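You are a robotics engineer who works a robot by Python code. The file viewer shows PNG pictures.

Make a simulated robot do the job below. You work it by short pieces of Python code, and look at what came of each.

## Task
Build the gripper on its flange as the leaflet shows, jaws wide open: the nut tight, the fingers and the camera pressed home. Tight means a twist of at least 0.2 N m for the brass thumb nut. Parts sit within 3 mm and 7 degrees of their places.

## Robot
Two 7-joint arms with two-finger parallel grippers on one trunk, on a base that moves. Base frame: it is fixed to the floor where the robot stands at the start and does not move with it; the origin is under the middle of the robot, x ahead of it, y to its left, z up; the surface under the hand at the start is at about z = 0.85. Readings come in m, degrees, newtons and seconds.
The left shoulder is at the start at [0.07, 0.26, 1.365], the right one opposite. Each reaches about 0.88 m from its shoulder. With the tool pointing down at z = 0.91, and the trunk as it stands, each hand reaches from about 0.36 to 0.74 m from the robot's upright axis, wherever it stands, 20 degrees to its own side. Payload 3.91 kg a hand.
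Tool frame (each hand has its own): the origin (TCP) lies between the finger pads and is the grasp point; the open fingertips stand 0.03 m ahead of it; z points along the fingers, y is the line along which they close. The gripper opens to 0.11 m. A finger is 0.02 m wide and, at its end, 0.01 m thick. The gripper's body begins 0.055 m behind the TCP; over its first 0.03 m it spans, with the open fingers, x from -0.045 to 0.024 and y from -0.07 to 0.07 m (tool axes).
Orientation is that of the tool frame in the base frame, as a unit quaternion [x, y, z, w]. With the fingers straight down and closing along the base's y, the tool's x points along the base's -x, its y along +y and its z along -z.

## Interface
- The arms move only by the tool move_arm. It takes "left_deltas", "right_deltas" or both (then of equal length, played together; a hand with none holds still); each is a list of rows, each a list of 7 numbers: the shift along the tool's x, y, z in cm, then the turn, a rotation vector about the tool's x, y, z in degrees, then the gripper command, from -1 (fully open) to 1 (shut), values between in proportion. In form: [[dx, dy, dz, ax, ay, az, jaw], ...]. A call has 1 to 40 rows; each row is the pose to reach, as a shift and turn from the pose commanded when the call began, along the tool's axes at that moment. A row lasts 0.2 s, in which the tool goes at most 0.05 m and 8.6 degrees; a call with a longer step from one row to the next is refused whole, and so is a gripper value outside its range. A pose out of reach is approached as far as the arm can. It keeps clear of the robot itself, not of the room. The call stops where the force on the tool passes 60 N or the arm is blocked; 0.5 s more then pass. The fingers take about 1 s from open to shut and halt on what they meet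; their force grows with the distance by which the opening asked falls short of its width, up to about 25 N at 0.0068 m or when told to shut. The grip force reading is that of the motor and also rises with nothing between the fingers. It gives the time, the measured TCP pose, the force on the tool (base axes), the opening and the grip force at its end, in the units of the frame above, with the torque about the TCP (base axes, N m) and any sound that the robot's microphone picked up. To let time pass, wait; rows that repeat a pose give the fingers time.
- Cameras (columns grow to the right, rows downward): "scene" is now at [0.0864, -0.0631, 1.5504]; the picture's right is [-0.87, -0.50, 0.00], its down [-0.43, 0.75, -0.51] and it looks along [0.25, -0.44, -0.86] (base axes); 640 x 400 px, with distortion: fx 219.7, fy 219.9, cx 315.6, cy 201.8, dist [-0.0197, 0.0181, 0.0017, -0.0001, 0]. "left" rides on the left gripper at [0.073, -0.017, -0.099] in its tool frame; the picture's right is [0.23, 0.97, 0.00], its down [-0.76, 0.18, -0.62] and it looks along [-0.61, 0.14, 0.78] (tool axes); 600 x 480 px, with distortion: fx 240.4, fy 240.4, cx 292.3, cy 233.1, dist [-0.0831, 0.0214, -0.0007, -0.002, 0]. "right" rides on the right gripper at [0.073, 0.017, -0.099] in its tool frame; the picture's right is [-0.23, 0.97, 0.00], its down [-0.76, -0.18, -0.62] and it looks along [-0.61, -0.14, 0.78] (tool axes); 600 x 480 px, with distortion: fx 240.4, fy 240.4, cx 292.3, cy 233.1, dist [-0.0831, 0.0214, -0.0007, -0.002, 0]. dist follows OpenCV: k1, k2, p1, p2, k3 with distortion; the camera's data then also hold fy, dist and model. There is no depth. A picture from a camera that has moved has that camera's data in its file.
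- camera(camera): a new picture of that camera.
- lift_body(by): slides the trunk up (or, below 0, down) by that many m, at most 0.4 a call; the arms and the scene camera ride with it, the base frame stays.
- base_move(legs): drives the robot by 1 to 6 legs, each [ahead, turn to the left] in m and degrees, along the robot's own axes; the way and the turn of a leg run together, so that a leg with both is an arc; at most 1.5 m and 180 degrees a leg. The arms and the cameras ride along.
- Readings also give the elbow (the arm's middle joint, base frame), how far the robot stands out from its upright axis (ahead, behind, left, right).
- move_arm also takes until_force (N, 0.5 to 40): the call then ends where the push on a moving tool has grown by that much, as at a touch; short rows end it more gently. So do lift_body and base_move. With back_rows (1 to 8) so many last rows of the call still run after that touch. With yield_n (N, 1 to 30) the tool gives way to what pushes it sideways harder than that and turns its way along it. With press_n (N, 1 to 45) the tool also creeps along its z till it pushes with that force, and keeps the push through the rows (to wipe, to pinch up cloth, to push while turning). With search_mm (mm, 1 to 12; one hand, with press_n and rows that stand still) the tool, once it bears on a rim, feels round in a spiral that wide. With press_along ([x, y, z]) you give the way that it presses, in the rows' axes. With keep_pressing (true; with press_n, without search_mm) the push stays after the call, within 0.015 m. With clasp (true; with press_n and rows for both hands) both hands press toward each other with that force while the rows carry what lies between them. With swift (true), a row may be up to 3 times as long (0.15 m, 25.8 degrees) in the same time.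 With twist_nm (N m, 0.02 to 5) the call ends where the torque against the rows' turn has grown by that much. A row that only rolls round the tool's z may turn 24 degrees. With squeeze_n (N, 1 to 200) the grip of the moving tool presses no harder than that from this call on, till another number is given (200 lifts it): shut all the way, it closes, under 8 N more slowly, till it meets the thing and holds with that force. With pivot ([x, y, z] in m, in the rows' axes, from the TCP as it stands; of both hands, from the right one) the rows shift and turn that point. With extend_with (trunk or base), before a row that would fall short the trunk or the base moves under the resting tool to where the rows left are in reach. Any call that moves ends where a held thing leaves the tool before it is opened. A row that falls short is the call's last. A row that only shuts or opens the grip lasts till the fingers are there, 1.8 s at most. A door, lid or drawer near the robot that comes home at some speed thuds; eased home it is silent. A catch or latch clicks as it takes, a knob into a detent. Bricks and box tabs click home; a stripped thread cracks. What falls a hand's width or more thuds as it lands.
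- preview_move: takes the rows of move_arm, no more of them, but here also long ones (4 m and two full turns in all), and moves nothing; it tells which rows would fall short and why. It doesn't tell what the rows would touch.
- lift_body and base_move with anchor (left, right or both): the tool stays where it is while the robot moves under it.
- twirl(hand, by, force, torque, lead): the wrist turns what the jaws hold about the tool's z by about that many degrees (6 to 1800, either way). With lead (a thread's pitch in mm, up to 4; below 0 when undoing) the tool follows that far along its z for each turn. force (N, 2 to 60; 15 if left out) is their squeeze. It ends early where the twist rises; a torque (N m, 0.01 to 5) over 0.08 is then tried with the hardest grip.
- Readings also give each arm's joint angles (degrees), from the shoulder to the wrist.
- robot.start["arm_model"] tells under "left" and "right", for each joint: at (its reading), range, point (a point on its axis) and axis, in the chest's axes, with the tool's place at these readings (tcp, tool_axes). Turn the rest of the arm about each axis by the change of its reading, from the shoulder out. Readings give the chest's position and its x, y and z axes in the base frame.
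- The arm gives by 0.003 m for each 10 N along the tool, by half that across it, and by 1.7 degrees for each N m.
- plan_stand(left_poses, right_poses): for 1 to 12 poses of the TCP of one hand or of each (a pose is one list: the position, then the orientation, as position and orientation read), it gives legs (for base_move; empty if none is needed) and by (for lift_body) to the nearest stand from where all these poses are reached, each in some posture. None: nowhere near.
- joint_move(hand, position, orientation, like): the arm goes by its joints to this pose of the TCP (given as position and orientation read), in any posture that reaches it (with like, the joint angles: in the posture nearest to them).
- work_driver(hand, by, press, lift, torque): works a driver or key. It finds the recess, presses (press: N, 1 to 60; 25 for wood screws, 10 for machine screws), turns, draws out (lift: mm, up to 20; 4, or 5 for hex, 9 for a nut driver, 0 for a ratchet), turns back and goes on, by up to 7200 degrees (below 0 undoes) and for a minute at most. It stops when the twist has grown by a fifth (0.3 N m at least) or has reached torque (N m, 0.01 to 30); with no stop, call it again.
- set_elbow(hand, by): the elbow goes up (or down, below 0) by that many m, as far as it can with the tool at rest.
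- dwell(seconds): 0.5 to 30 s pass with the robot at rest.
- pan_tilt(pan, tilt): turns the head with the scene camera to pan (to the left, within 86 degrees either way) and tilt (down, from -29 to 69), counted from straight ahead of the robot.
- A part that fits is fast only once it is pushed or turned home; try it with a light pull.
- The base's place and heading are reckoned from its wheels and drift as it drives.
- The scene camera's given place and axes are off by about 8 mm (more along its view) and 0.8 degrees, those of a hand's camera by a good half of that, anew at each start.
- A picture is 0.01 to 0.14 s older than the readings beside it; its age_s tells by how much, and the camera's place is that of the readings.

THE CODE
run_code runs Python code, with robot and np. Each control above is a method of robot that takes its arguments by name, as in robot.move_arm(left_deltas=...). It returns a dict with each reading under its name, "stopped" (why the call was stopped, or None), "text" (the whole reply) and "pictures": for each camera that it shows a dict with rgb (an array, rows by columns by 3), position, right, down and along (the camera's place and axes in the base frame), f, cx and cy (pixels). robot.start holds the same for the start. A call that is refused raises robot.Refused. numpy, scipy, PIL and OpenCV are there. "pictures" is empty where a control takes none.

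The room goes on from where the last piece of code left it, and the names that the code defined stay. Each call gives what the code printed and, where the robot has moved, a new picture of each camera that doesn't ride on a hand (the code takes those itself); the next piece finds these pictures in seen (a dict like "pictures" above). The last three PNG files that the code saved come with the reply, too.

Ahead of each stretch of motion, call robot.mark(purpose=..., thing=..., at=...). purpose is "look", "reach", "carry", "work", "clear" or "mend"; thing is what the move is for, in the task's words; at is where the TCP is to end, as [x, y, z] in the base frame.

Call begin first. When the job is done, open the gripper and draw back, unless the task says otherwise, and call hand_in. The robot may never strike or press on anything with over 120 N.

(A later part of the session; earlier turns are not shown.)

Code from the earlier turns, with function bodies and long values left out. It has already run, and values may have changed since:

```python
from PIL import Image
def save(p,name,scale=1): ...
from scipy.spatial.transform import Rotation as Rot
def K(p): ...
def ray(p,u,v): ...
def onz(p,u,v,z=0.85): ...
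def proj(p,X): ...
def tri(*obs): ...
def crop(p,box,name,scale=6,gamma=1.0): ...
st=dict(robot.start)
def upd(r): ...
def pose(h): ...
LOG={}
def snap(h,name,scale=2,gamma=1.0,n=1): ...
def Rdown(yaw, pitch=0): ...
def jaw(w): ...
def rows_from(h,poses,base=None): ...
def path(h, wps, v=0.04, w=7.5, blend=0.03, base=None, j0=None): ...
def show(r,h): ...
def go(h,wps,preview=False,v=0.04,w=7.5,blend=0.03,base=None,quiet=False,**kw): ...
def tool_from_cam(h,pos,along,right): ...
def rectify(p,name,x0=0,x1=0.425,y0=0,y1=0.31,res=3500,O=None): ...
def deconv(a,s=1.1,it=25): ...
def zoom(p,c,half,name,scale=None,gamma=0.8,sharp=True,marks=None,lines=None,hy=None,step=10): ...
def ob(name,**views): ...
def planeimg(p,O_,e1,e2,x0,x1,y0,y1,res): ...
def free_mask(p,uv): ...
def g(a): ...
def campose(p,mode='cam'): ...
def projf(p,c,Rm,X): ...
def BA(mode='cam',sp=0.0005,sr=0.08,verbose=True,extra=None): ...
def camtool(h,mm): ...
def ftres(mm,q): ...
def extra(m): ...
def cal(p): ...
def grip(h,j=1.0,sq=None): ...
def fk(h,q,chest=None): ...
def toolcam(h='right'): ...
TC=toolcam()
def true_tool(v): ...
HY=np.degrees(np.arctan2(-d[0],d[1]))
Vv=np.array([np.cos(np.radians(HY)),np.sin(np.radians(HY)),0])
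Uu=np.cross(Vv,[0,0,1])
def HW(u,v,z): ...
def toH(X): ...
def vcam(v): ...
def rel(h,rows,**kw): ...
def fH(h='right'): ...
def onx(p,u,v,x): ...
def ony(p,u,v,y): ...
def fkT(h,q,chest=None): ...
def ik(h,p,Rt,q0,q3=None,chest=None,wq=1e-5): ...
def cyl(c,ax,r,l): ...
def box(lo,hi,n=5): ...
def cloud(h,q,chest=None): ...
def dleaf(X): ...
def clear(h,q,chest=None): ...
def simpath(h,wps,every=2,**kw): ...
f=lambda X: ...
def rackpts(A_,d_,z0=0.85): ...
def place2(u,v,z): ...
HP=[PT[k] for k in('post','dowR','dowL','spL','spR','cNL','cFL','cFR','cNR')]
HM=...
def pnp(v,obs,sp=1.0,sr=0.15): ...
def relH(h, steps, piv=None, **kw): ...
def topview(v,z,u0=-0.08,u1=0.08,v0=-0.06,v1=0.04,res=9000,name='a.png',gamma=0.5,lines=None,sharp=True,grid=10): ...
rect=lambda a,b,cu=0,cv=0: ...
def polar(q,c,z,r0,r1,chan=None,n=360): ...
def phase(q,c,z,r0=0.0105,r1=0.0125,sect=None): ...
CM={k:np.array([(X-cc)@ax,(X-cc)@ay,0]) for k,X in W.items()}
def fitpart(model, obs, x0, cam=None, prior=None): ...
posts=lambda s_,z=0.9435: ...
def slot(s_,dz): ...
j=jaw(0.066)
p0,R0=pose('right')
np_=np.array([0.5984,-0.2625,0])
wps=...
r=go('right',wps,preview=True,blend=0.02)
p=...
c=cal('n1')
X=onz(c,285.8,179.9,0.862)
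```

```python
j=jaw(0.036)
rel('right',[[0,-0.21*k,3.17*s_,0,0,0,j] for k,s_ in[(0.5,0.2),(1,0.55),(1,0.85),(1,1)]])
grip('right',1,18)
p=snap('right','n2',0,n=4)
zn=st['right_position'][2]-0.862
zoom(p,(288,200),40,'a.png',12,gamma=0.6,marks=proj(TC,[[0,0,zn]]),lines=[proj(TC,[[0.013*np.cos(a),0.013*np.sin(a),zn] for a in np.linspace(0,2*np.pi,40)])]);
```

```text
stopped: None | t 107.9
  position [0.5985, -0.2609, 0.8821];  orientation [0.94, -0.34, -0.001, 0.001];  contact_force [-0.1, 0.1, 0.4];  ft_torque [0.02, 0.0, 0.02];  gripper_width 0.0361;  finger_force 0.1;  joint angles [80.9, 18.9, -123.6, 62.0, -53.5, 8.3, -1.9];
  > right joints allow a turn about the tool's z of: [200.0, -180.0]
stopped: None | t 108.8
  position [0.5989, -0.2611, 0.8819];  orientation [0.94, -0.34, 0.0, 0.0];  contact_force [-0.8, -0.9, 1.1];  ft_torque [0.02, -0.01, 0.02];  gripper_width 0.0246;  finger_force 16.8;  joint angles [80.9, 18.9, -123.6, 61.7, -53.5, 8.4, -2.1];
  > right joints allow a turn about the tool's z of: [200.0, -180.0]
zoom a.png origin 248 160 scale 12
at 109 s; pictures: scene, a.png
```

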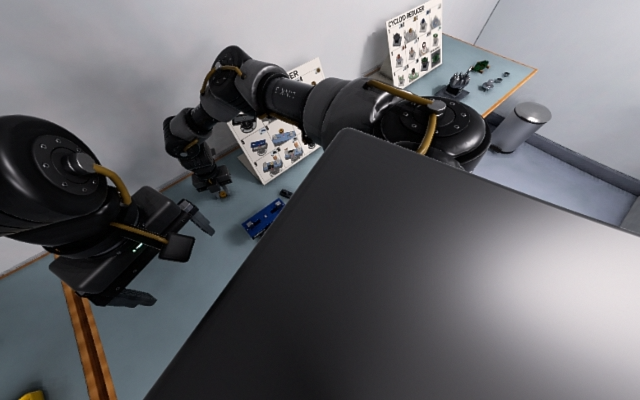

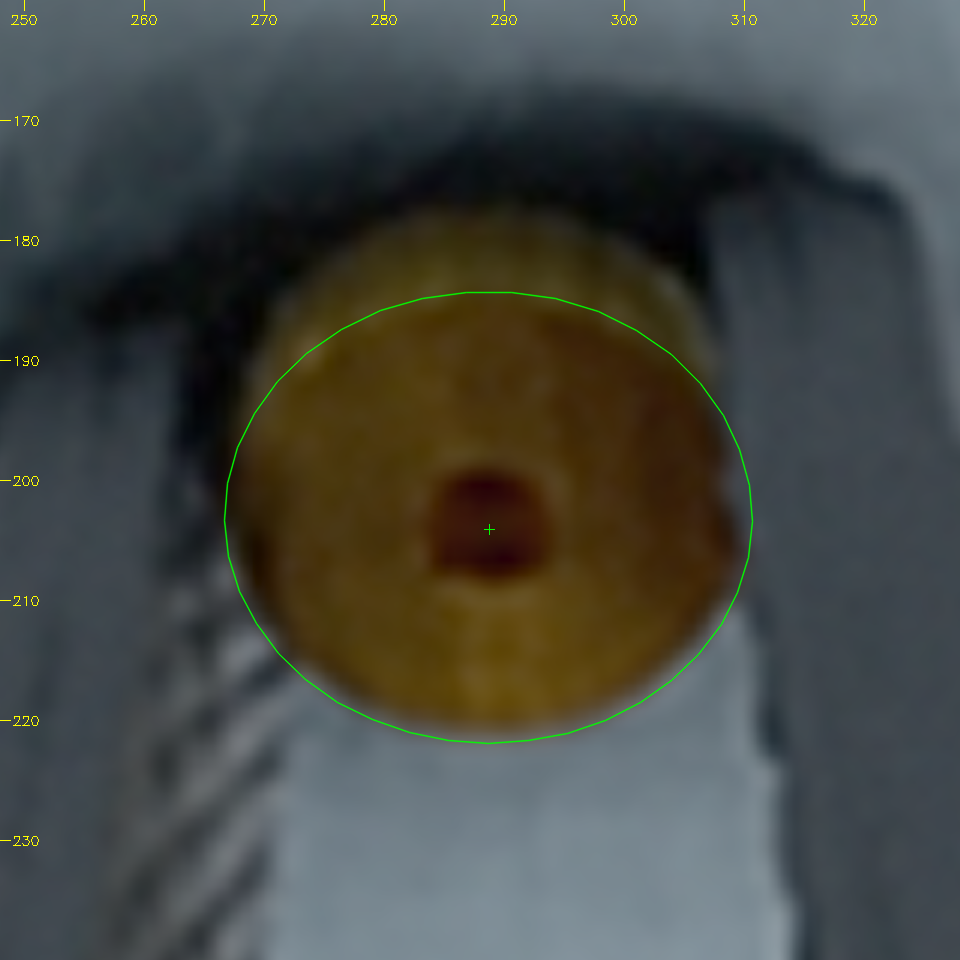

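```python
nut_t=onz(TC,288.7,203.8,0.0203);print(nut_t)
Rp=Rdown(HY+195);tp=HW(0,0,0.972)
p0,R0=pose('right')
wps=[(p0+[-0.005,0,0.07],R0,1),(HW(-0.01,0.06,1.0),Rdown(168),1),(tp+[0,0,0.025],Rp,1),(tp,Rp,1)]
robot.mark(purpose='carry',thing='brass thumb nut',at=[float(x) for x in HW(0,0,0.962)])
go('right',wps,blend=0.02)
p=snap('right','n3',0,n=8)
CP=[HW(X[0],-X[1],0.9235) for X in CM.values()]
zoom(p,(290,190),125,'a.png',6,hy=75,gamma=0.5,marks=proj(cal(p),CP+[HW(*HM[k]) for k in('spL','spR','post')]));
```

```text
[-0.     -0.      0.0203]
stopped: None | t 111.3
  position [0.38, -0.2453, 0.9719];  orientation [0.999, -0.039, -0.003, 0.0];  contact_force [-0.2, 0.1, -0.3];  ft_torque [-0.02, 0.01, -0.01];  gripper_width 0.0246;  finger_force 16.9;  joint angles [91.6, 33.8, -124.2, 126.0, -61.3, -17.4, 1.5];
  > right joints allow a turn about the tool's z of: [170.0, -170.0]
zoom a.png origin 165 115 scale 6
at 111 s; pictures: scene, a.png
```

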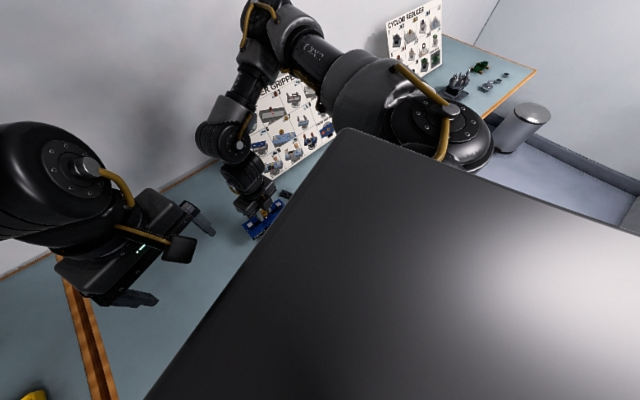

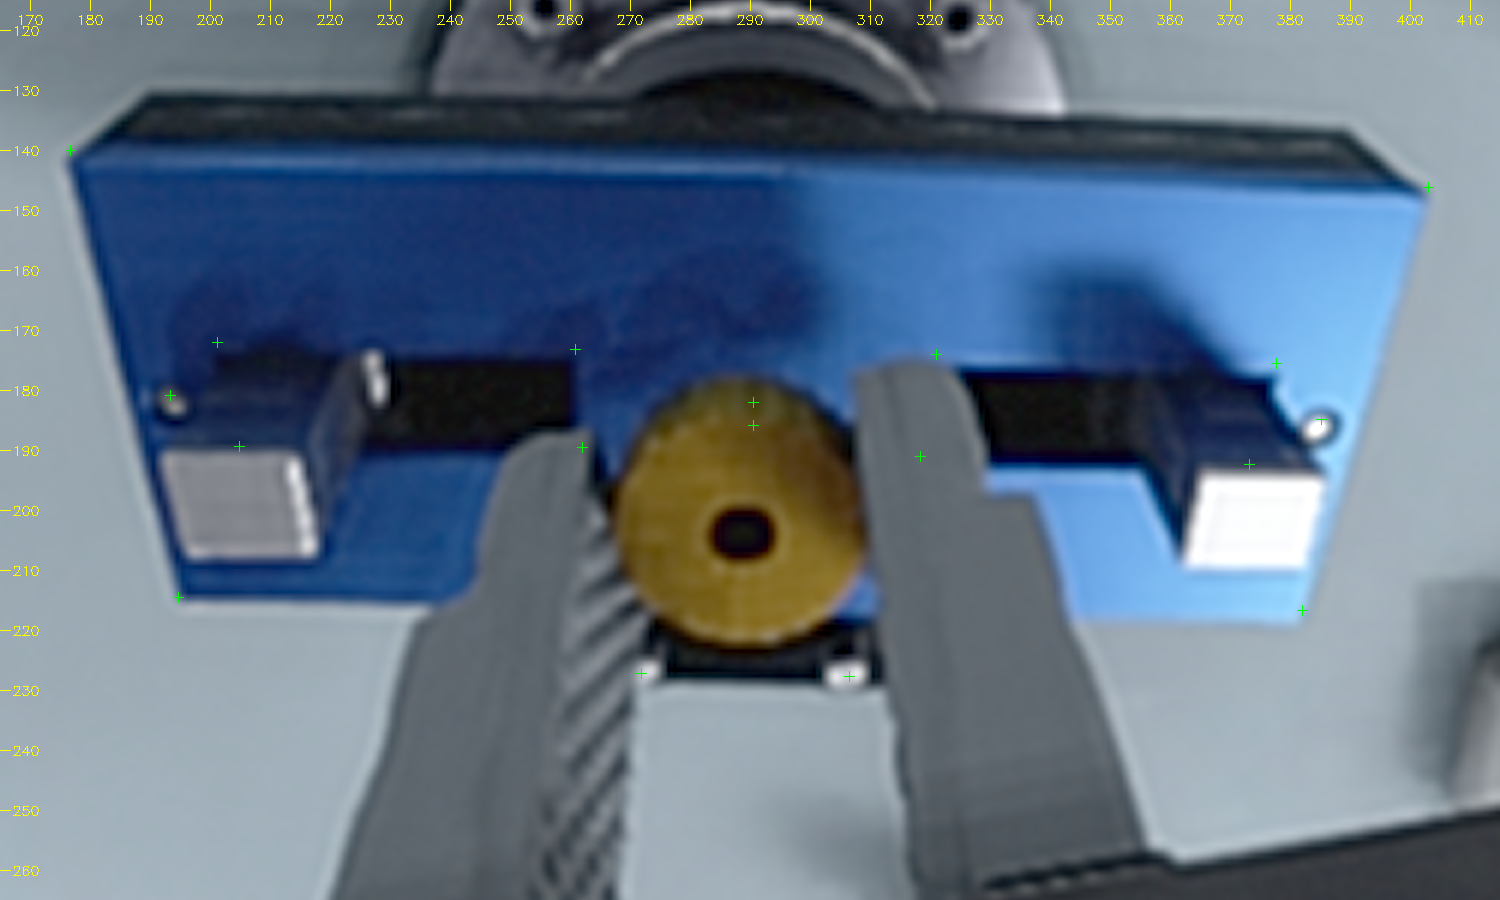

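```python
c=cal('p4');lowR,lowL=[toH(c['position']+ray(c,*uv)*((0.0277-toH(c['position'])[1])/(ray(c,*uv)@Vv))) for uv in[(391.5,137.3),(188.5,131.2)]];print(lowR,lowL)
obs={(0.046,0.006,0.9475):(364.7,194),(0.0596,0.006,0.9475):(385.7,194.5),(0.0598,-0.006,0.9475):(382.7,209.7),(0.0463,-0.006,0.9475):(362,209.5),(-0.0596,0.006,0.9475):(191.5,190),(-0.046,0.006,0.9475):(215,190.3),(-0.046,-0.006,0.9475):(218,207.7),(-0.0596,-0.006,0.9475):(196,207.7),'spR':(306,227.5),tuple(lowR):(390,136.3),tuple(lowL):(189.7,130.5)}
t,Rr=pnp('n3',obs,sp=1.5)
c=cal('n3')
for z in[0.923,0.924,0.925,0.926]:
    print(z,np.round(toH([onz(c,*uv,z) for uv in[(176,142),(402.7,148),(381.7,219),(194.5,215.3),(193.5,182),(385,186.3)]])[:,:2]*1e3,1).tolist())
e=toH(t+Rr.apply([0,0,0.032]));print('nut bottom',e,Rr.apply([0,0,1]))
```

```text
[0.071  0.0277 0.9003] [-0.0715  0.0277  0.9   ]
pnp d [ 1.33 -0.64  2.31  0.07  0.01  0.04] res [ 0.8 -0.4  1.2 -0.3 -0.4  0.7  0.   0.5  0.4  0.4 -0.8  0.3 -0.6 -0.3  0.1 -0.6  0.  -0.2 -1.3 -0.3  0.3  0.1]
0.923 [[-73.1, 27.1], [73.0, 27.0], [73.4, -30.0], [-73.4, -29.5], [-67.9, -0.9], [68.3, -1.2]]
0.924 [[-72.6, 27.5], [72.5, 27.3], [72.9, -29.3], [-73.0, -28.8], [-67.4, -0.4], [67.9, -0.7]]
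0.925 [[-72.2, 27.8], [72.0, 27.6], [72.4, -28.6], [-72.5, -28.1], [-67.0, 0.1], [67.4, -0.2]]
0.926 [[-71.7, 28.1], [71.5, 28.0], [71.9, -27.9], [-72.1, -27.4], [-66.6, 0.6], [67.0, 0.3]]
nut bottom [-0.0011  0.0014  0.9422] [-0.0062  0.0014 -1.    ]
at 111 s; pictures: none, as the robot has not moved
```

```python
relH('right',[(0.7,-0.9,-2,0,1),(1.1,-1.4,-4.5,0,1)]+[(1.1,-1.4,-z,0,1) for z in[7,9,10.5,12,13.5,15,16.5]],until_force=3)
p=snap('right','n4',0,n=8)
zoom(p,(290,190),125,'a.png',6,hy=75,gamma=0.5);
zoom(LOG['n3'],(192,140),20,'b.png',20,gamma=0.4,step=5);
```

```text
stopped: stopped in row 7 (right hand): the force on the tool changed by as much as was asked; the commanded pose now lies on the row's line, as far along as the tool got | t 113.2
  position [0.3796, -0.2457, 0.9631];  orientation [0.999, -0.039, -0.002, -0.001];  contact_force [2.4, 1.5, 0.3];  ft_torque [0.02, -0.05, 0.01];  gripper_width 0.025;  finger_force 14.3;  joint angles [90.2, 34.0, -124.4, 125.2, -60.7, -18.7, 0.5];
  > right joints allow a turn about the tool's z of: [170.0, -170.0]
  > stopped in row 7 (right hand): the force on the tool changed by as much as was asked; the commanded pose now lies on the row's line, as far along as the tool got
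  H pos [ -0.7  -0.1 963.1] force UVz [-2.2  1.8  0.3]
zoom a.png origin 165 115 scale 6
zoom b.png origin 172 120 scale 20
at 113 s; pictures: scene, a.png, b.png
```

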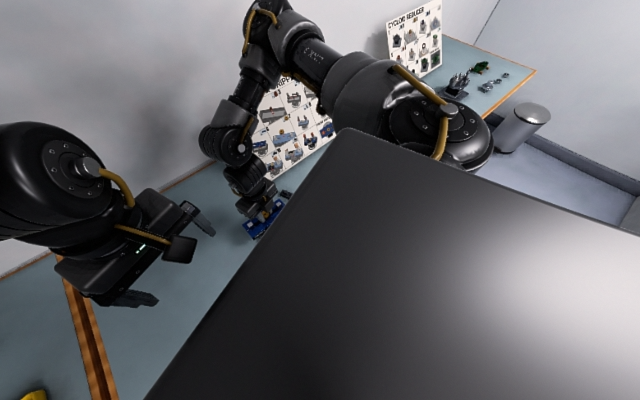

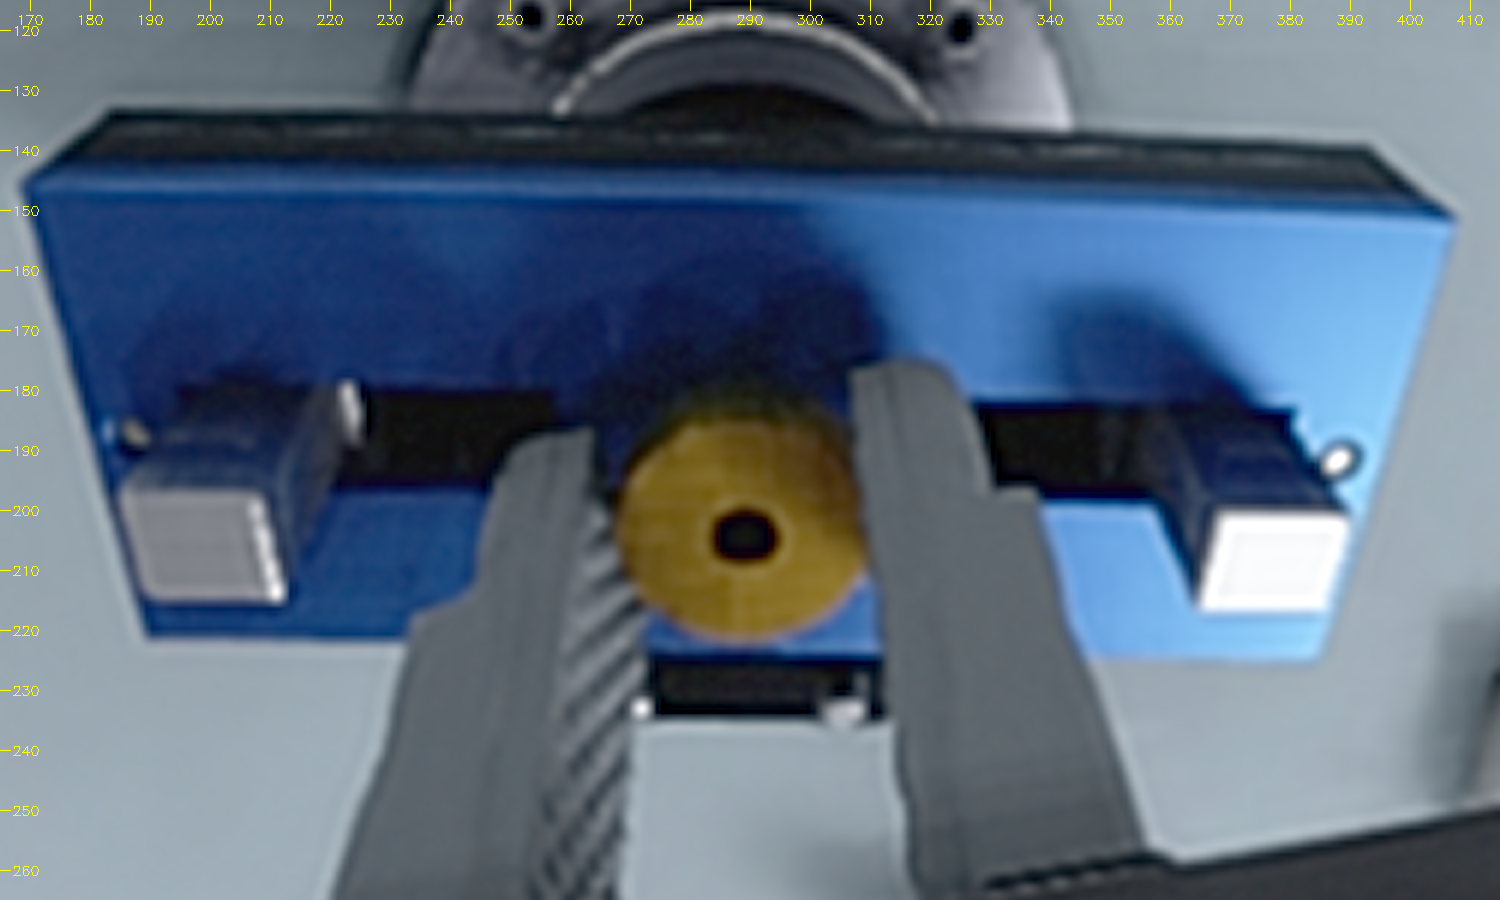

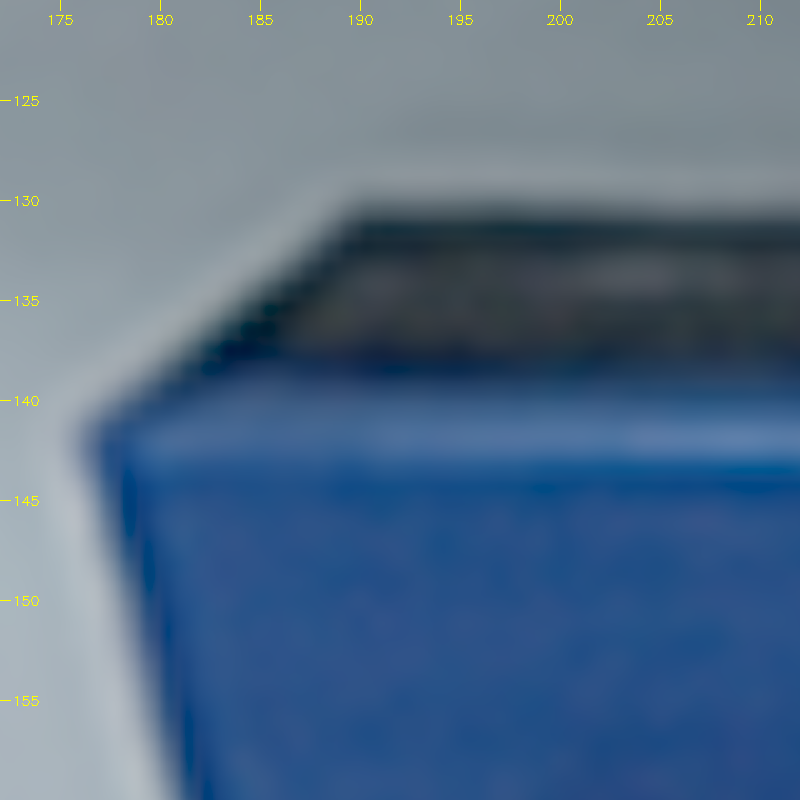

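```python
robot.mark(purpose='work',thing='brass thumb nut',at=[float(x) for x in HW(0,0,0.958)])
p0,R0=pose('right');sh=R0.inv().apply(-0.00025*Uu+0.0002*Vv)*100
angs=[0,-12,-34,-56,-78,-100,-120,-132]
rel('right',[[sh[0],sh[1],0,0,0,a,1] for a in angs],press_n=4,squeeze_n=18)
print(toH(st['right_position']),fH())
angs=[10,30,52,74,96,118,140,162,178]
rel('right',[[0,0,0,0,0,a,1] for a in angs],press_n=4,twist_nm=0.15)
print(toH(st['right_position']),fH())
p=snap('right','n5',0,n=4)
zoom(p,(290,190),70,'a.png',7,gamma=0.5);
```

```text
stopped: None | t 115.5
  position [0.3793, -0.2466, 0.9598];  orientation [0.44, 0.898, 0.001, 0.001];  contact_force [2.7, 0.0, 1.3];  ft_torque [0.08, -0.04, -0.18];  gripper_width 0.0248;  finger_force 14.7;  joint angles [90.1, 33.9, -125.1, 125.0, -60.1, -19.4, -131.8];
  > right joints allow a turn about the tool's z of: [300.0, -40.0]
[ 0.0002 -0.0001  0.9598] [-0.8921  2.5484  1.3   ]
stopped: None | t 117.8
  position [0.378, -0.2445, 0.9612];  orientation [0.905, -0.425, -0.002, -0.002];  contact_force [1.3, 3.0, 1.9];  ft_torque [0.04, 0.05, 0.05];  gripper_width 0.0244;  finger_force 13.8;  joint angles [82.9, 37.3, -113.5, 124.5, -69.3, -20.0, 45.0];
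  > right joints allow a turn about the tool's z of: [120.0, -220.0]
[-0.0013 -0.002   0.9612] [-3.261   0.2357  1.9   ]
zoom a.png origin 220 120 scale 7
at 118 s; pictures: scene, a.png
```

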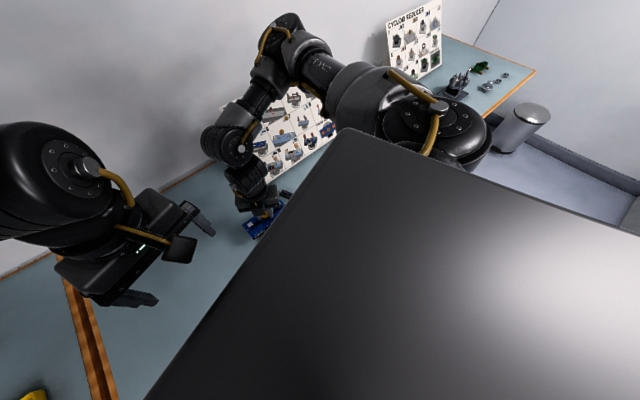

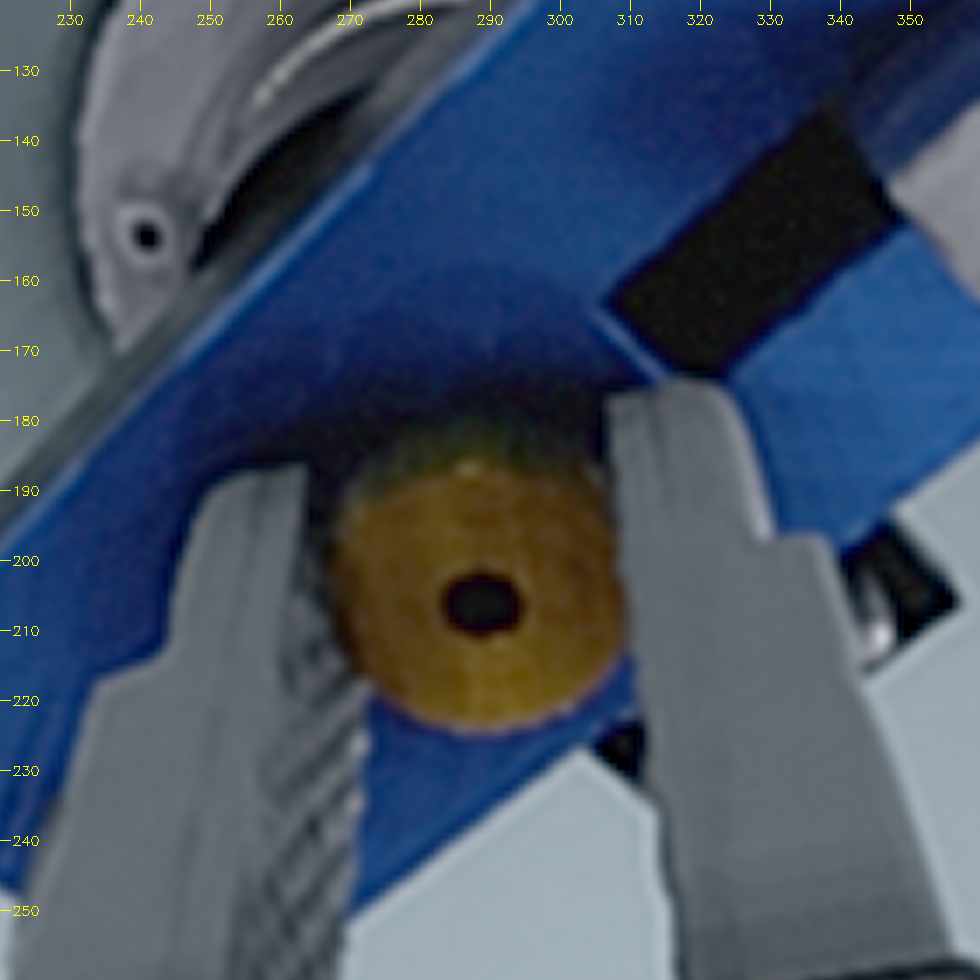

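```python
angs=[10,30,52,74,92,102]
rel('right',[[0,0,0.028*a/102,0,0,a,1] for a in angs],twist_nm=0.15)
print(toH(st['right_position']),fH())
rel('right',[[0,0,-z,0,0,0,1] for z in[0.05,0.1,0.15,0.15,0.15]])
print(toH(st['right_position']),fH())
p=snap('right','n6',0,n=4)
zoom(p,(290,190),70,'a.png',7,gamma=0.5);
```

```text
stopped: None | t 119.4
  position [0.3784, -0.2445, 0.9609];  orientation [-0.24, 0.971, 0.001, 0.0];  contact_force [3.0, 1.9, 2.7];  ft_torque [0.0, -0.01, 0.05];  gripper_width 0.0244;  finger_force 13.6;  joint angles [81.9, 37.7, -110.8, 125.0, -72.0, -19.8, 147.7];
  > right joints allow a turn about the tool's z of: [20.0, -320.0]
[-0.0015 -0.0016  0.9609] [-2.7845  2.2037  2.7   ]
stopped: None | t 120.5
  position [0.3784, -0.2446, 0.9609];  orientation [-0.239, 0.971, 0.001, 0.0];  contact_force [2.4, 2.4, -2.8];  ft_torque [0.01, -0.08, -0.07];  gripper_width 0.0244;  finger_force 14.2;  joint angles [85.2, 36.8, -114.9, 125.8, -68.9, -19.1, 148.7];
  > right joints allow a turn about the tool's z of: [20.0, -320.0]
[-0.0014 -0.0016  0.9609] [-3.0582  1.4722 -2.8   ]
zoom a.png origin 220 120 scale 7
at 121 s; pictures: scene, a.png
```

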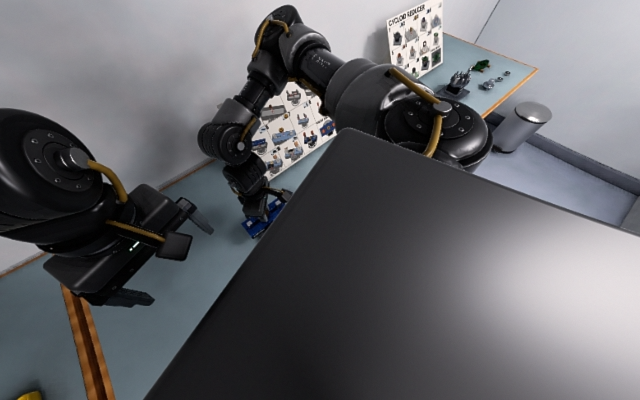

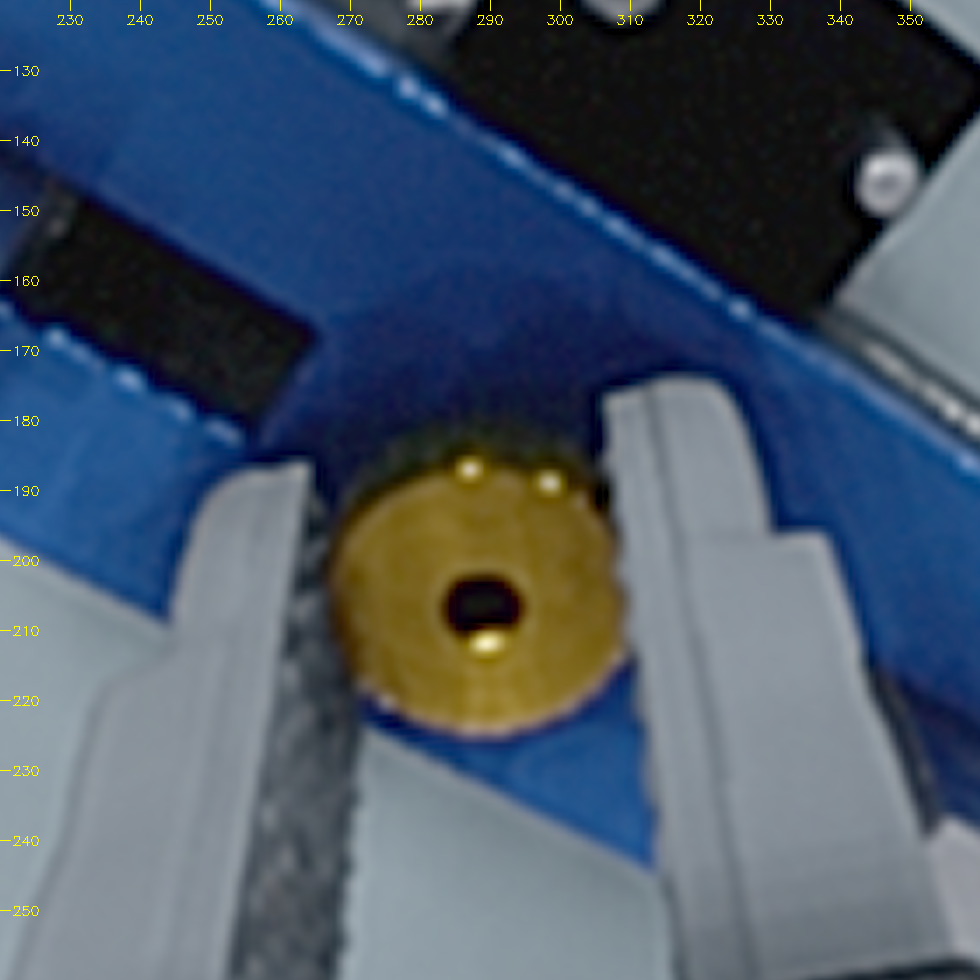

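```python
p0,R0=pose('right');sh=R0.inv().apply(-0.00045*Uu+0.00025*Vv)*100;j=jaw(0.034)
rel('right',[[0,0,0,0,0,0,j]]+[[sh[0],sh[1],-0.15,0,0,-a,j] for a in[0.01,16,39,62,85,108,128,140]])
print(toH(st['right_position']),st['chest position'])
r=upd(robot.twirl(hand='right',by=900,force=15,torque=0.35,lead=1.0));show(r,'right')
print(toH(st['right_position']),fH())
p=snap('right','n7',0,n=4)
zoom(p,(290,190),70,'a.png',7,gamma=0.5);
```

```text
stopped: None | t 123.2
  position [0.3781, -0.2463, 0.9606];  orientation [0.994, -0.106, -0.002, 0.003];  contact_force [0.1, 0.1, 0.2];  ft_torque [0.01, 0.03, 0.03];  gripper_width 0.0338;  finger_force 0.0;  joint angles [87.2, 35.7, -118.1, 125.7, -66.7, -18.5, 8.9];
  > right joints allow a turn about the tool's z of: [160.0, -180.0]
[ 0.0003 -0.0013  0.9606] [0.0012, -0.0007, 1.3512]
stopped: None | t 179.5
  position [0.3792, -0.2465, 0.9599];  orientation [0.994, -0.112, -0.011, 0.003];  contact_force [0.0, 0.5, 0.5];  ft_torque [-0.01, 0.02, 0.02];  gripper_width 0.04;  finger_force 0.0;  joint angles [73.5, 39.1, -96.5, 124.4, -83.5, -18.8, 7.8];
  > fingers rolled: 900.0
  > strokes: 7
[ 0.0001 -0.0002  0.9599] [-0.4719 -0.1652  0.5   ]
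zoom a.png origin 220 120 scale 7
at 180 s; pictures: scene, a.png
```

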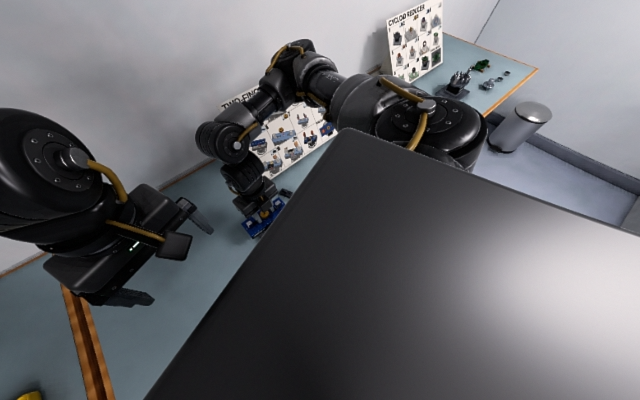

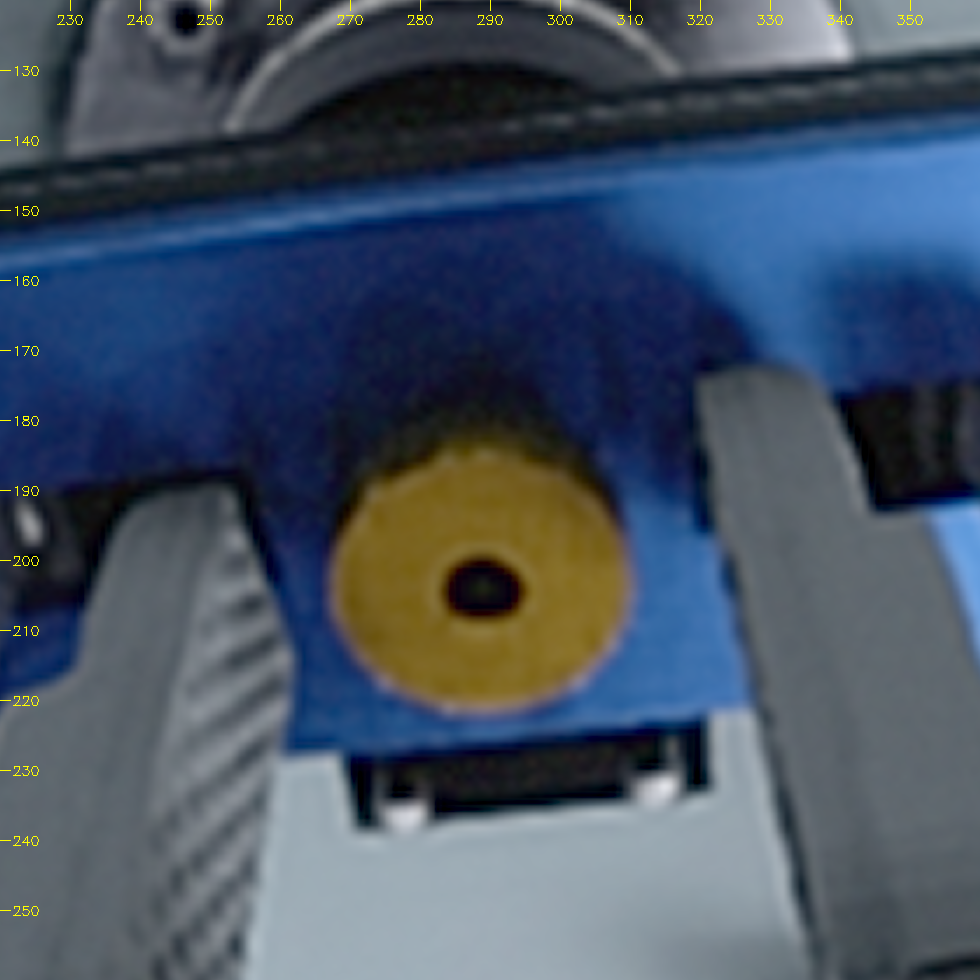

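```python
print(st['right_elbow'],fkT('right',[87.2,35.7,-118.1,125.7,-66.7,-18.5,8.9])[2][3],st['chest position'])
p0,R0=pose('right');print(R0.apply([0,0,1]))
p=LOG['n7'];zoom(p,(290,190),125,'a.png',6,hy=75,gamma=0.5);
```

```text
[0.3691, -0.475, 1.2569] [ 0.392  -0.4575  1.3209] [-0.0001, 0.0009, 1.3512]
[-0.0225 -0.0035 -0.9997]
zoom a.png origin 165 115 scale 6
at 180 s; pictures: a.png
```

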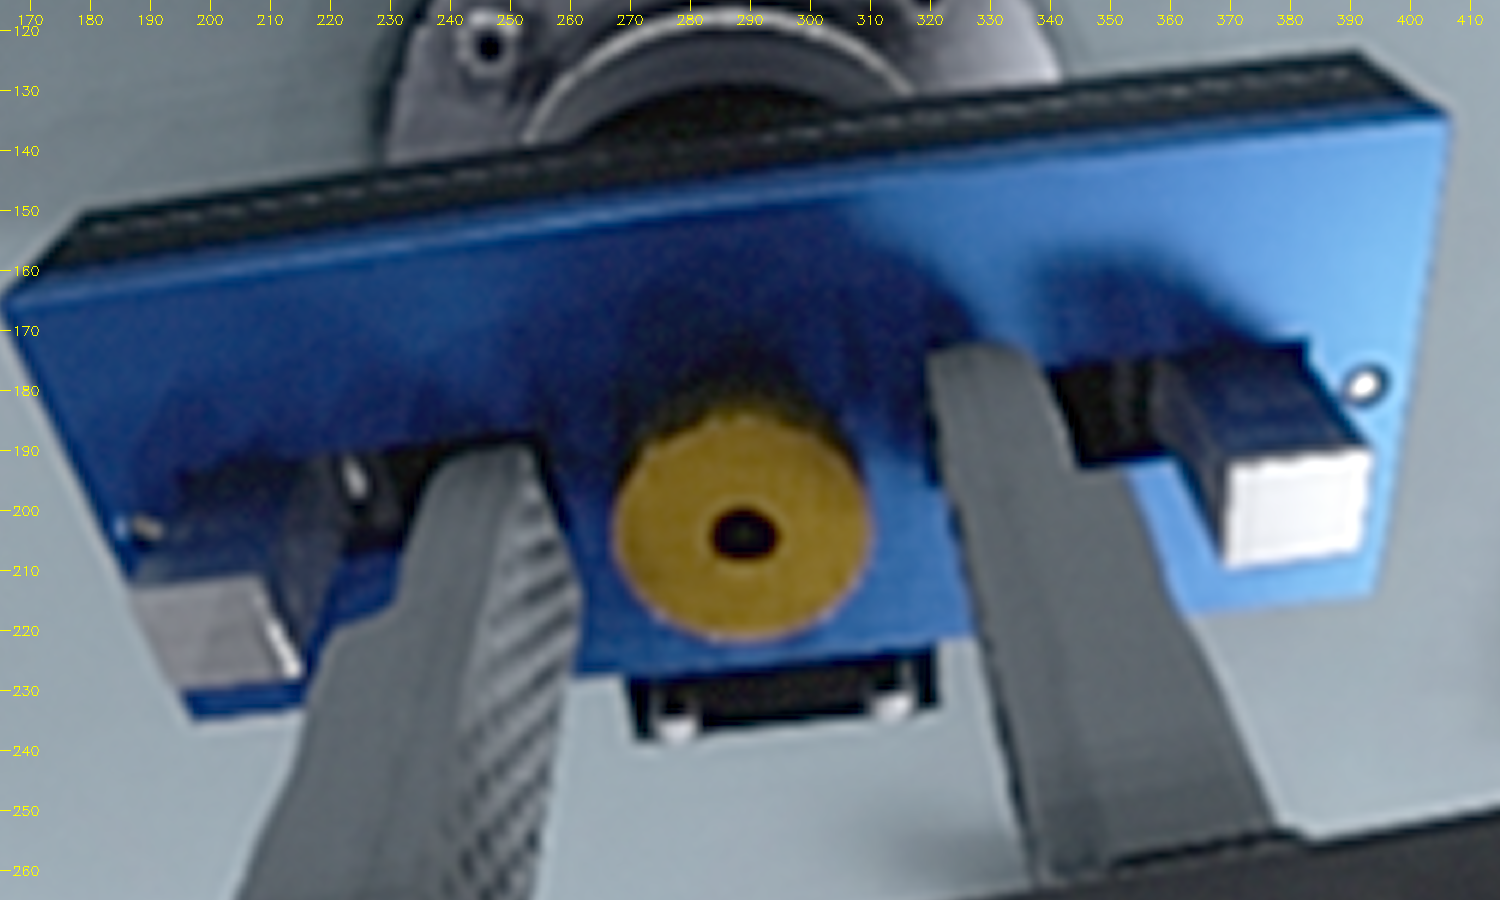

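```python
r=upd(robot.set_elbow(hand='right',by=0.09));show(r,'right')
p0,R0=pose('right');print(st['right_elbow'],R0.apply([0,0,1]),toH(p0))
p=snap('right','n8',0,n=4);zoom(p,(290,190),125,'a.png',6,hy=75,gamma=0.5);
```

```text
stopped: None | t 180.9
  position [0.3793, -0.2465, 0.9598];  orientation [0.994, -0.112, -0.01, 0.003];  contact_force [0.3, 0.3, 0.5];  ft_torque [0.01, 0.04, 0.03];  gripper_width 0.04;  finger_force 0.2;  joint angles [93.1, 32.4, -127.9, 125.1, -58.0, -16.4, 9.7];
[0.4024, -0.4412, 1.3536] [-0.0205 -0.0037 -0.9998] [ 0.0001 -0.0001  0.9598]
zoom a.png origin 165 115 scale 6
at 181 s; pictures: scene, a.png
```

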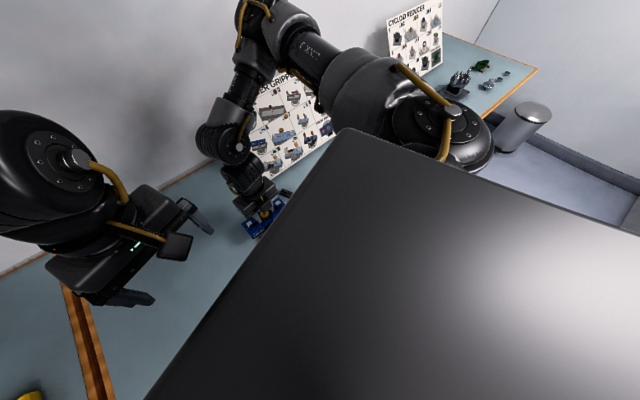

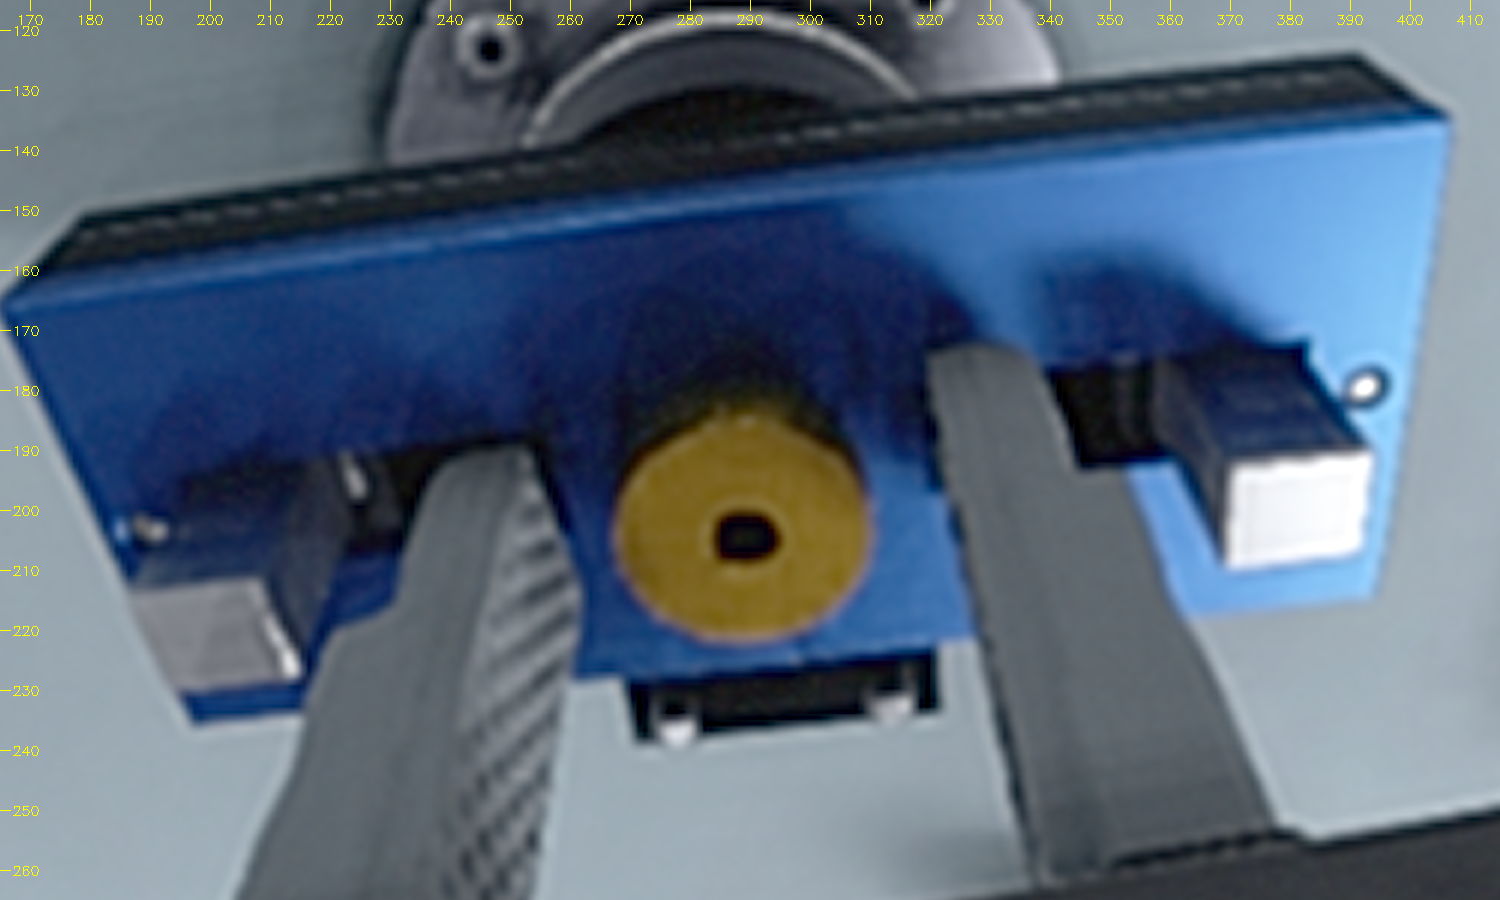

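```python
ZP=0.9255
HM.update(pFL=(-0.0720,0.0279,ZP),pFR=(0.0720,0.0279,ZP),pNR=(0.0720,-0.0279,ZP),pNL=(-0.0720,-0.0279,ZP),hR=(0.0668,0,ZP),hL=(-0.0668,0,ZP))
t,Rr=pnp('n8',dict(pFL=(165.3,165.2),pFR=(406.8,134.5),pNR=(393.8,214.3),pNL=(197,235.5),hR=(392.5,179.3),spR=(313.5,232.7),spL=(278,236.3)),sp=1.5)
c=cal('n8');d=ray(c,289.3,204.3);o2=toH(c['position']);dH=np.array([d@Uu,d@Vv,d[2]]);s_=-(o2[:2]@dH[:2])/(dH[:2]@dH[:2]);print('nut top',o2+s_*dH,'tool',toH(t))
p0,R0=pose('right');Rl=Rdown(167.2);e=toH(t)
tgt=p0-e[0]*Uu-e[1]*Vv
ps=[(p0+(tgt-p0)*k,Rot.from_rotvec((Rl*R0.inv()).as_rotvec()*k)*R0,jaw(0.036)) for k in(0.5,1)]
rel('right',rows_from('right',ps))
r=upd(robot.twirl(hand='right',by=1440,force=15,torque=0.35,lead=1.0));show(r,'right')
p0,R0=pose('right');print(toH(p0),fH(),R0.apply([0,0,1]))
p=snap('right','n9',0,n=4);zoom(p,(290,190),125,'a.png',6,hy=75,gamma=0.5);
```

```text
pnp d [ 0.94  0.28  1.98 -0.01 -0.05 -0.  ] res [-0.6 -0.1  0.4  0.3  0.1 -0.3  0.6 -0.2 -0.4  0.1  0.2 -0.  -0.2  0.2]
nut top [ 0.0001 -0.      0.9416] tool [-0.0005  0.0007  0.9618]
stopped: None | t 181.7
  position [0.3785, -0.2483, 0.9603];  orientation [0.994, -0.112, -0.001, 0.001];  contact_force [0.1, 0.0, 0.2];  ft_torque [0.03, 0.02, 0.0];  gripper_width 0.0361;  finger_force 0.1;  joint angles [91.6, 33.5, -125.5, 126.0, -60.2, -18.3, 10.0];
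  > right joints allow a turn about the tool's z of: [160.0, -180.0]
stopped: it turns too hard, or the strokes slip, at about 0.23 N m | t 236.3
  position [0.3799, -0.2461, 0.9563];  orientation [0.997, -0.082, -0.004, 0.002];  contact_force [1.0, -0.4, 0.3];  ft_torque [0.0, -0.01, 0.01];  gripper_width 0.0394;  finger_force 0.1;  joint angles [71.8, 39.2, -94.8, 124.5, -84.6, -20.5, 4.3];
  > fingers rolled: 691.0
  > strokes: 7
  > stopped: it turns too hard, or the strokes slip, at about 0.23 N m
[-0.0005  0.0003  0.9563] [0.0471 1.076  0.3   ] [-0.0083 -0.0033 -1.    ]
zoom a.png origin 165 115 scale 6
at 236 s; pictures: scene, a.png
```

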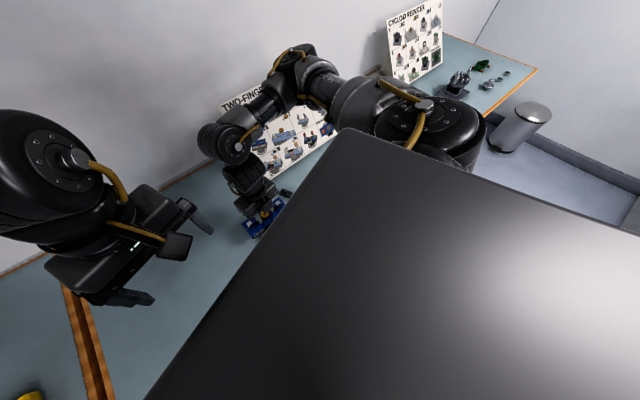

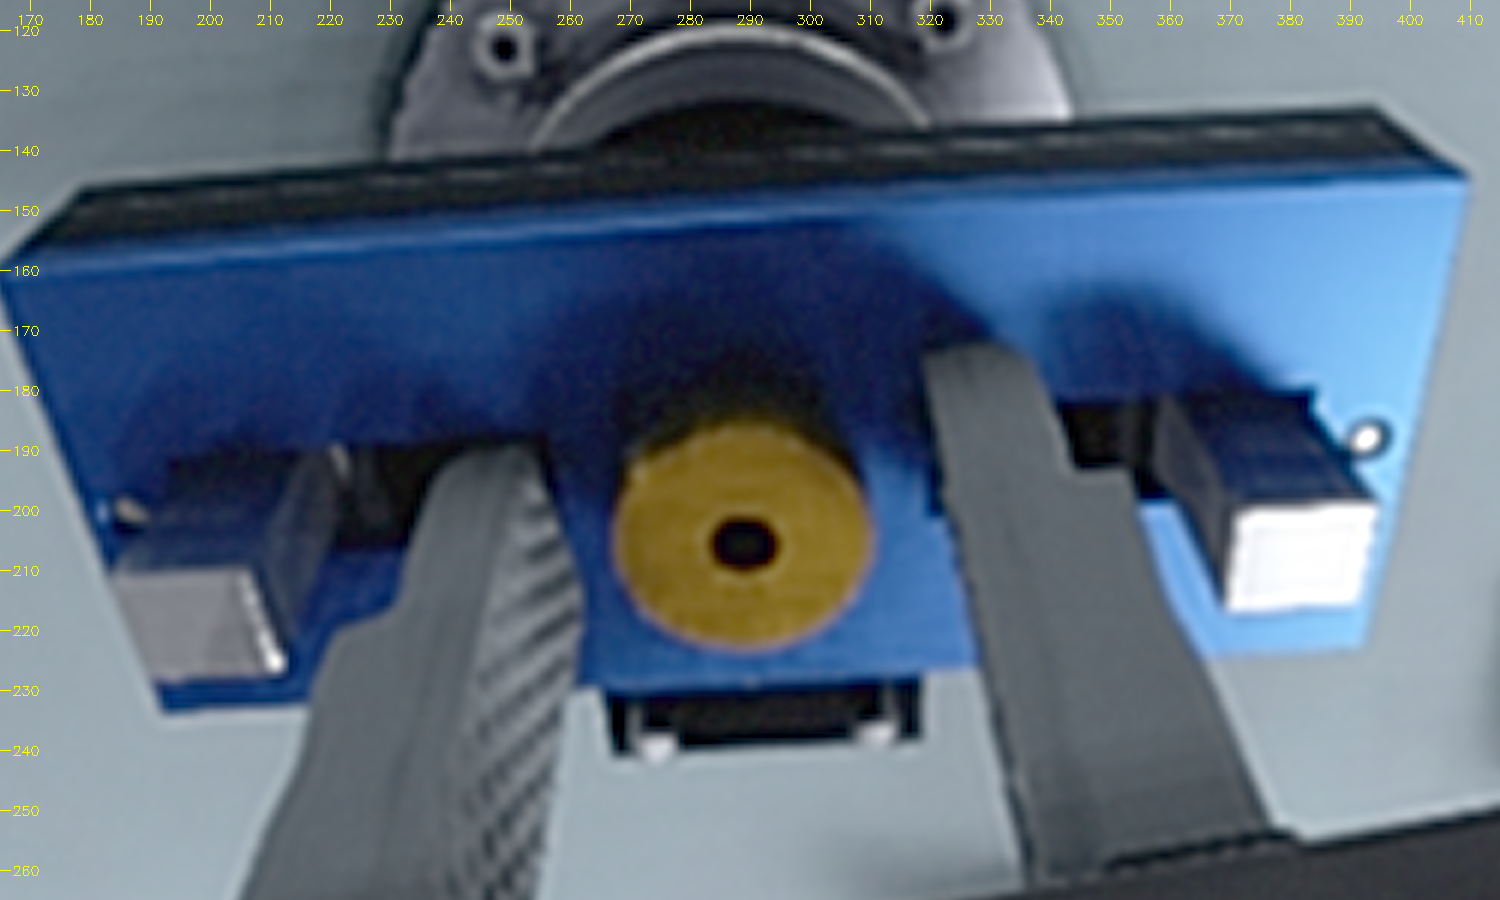

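```python
t,Rr=pnp('n9',dict(pFL=(163.5,160.5),pFR=(410.3,144.3),pNR=(392.3,222.7),pNL=(191.7,234.3),hR=(392.8,188),spR=(311.3,237.3),spL=(274.8,239.5)),sp=1.5)
def axis_z(c,u,v):
    d=ray(c,u,v);o2=toH(c['position']);dH=np.array([d@Uu,d@Vv,d[2]]);s_=-(o2[:2]@dH[:2])/(dH[:2]@dH[:2]);return o2+s_*dH
c=cal('n9');print('nut top',axis_z(c,289.1,205.5),'tool',toH(t),'tips',toH(t+Rr.apply([0,0,0.03])))
circ=lambda r,z,cu=0,cv=0:[HW(cu+r*np.cos(a),cv+r*np.sin(a),z) for a in np.linspace(0,2*np.pi,40)]
zn=axis_z(c,289.1,205.5)[2]
a=zoom(LOG['n9'],(289,198),32,None,11,gamma=0.3,lines=[proj(c,circ(0.0126,ZP))],step=5)
b=zoom(LOG['n9'],(289,198),32,None,11,gamma=0.3,step=5)
Image.fromarray(np.hstack([a,b])).save('a.png')
c=cal('r2d');X=np.array([0.5985,-0.2624,0]);
for z in[0.862,0.864]:
    X=onz(c,166.4,37.8,z);print(z,X)
    zoom(LOG['r2d'],(168,42),25,'b%d.png'%(z*1000),14,gamma=0.6,lines=[proj(c,[X+[0.0126*np.cos(a),0.0126*np.sin(a),dz] for a in np.linspace(0,2*np.pi,40)]) for dz in(0,0.85-z)]);
```

```text
pnp d [ 0.33 -0.22  2.33 -0.06 -0.04 -0.05] res [-0.5 -0.   0.4  0.2  0.  -0.1  0.7 -0.1  0.1  0.1 -0.4  0.  -0.4 -0.1]
nut top [-0.      0.      0.9393] tool [-0.0004  0.0007  0.9586] tips [-0.0002  0.0005  0.9286]
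zoom None origin 257 166 scale 11
zoom None origin 257 166 scale 11
0.862 [ 0.5997 -0.2619  0.862 ]
zoom b862.png origin 143 17 scale 14
0.864 [ 0.5976 -0.2622  0.864 ]
zoom b864.png origin 143 17 scale 14
at 236 s; pictures: a.png, b862.png, b864.png
```

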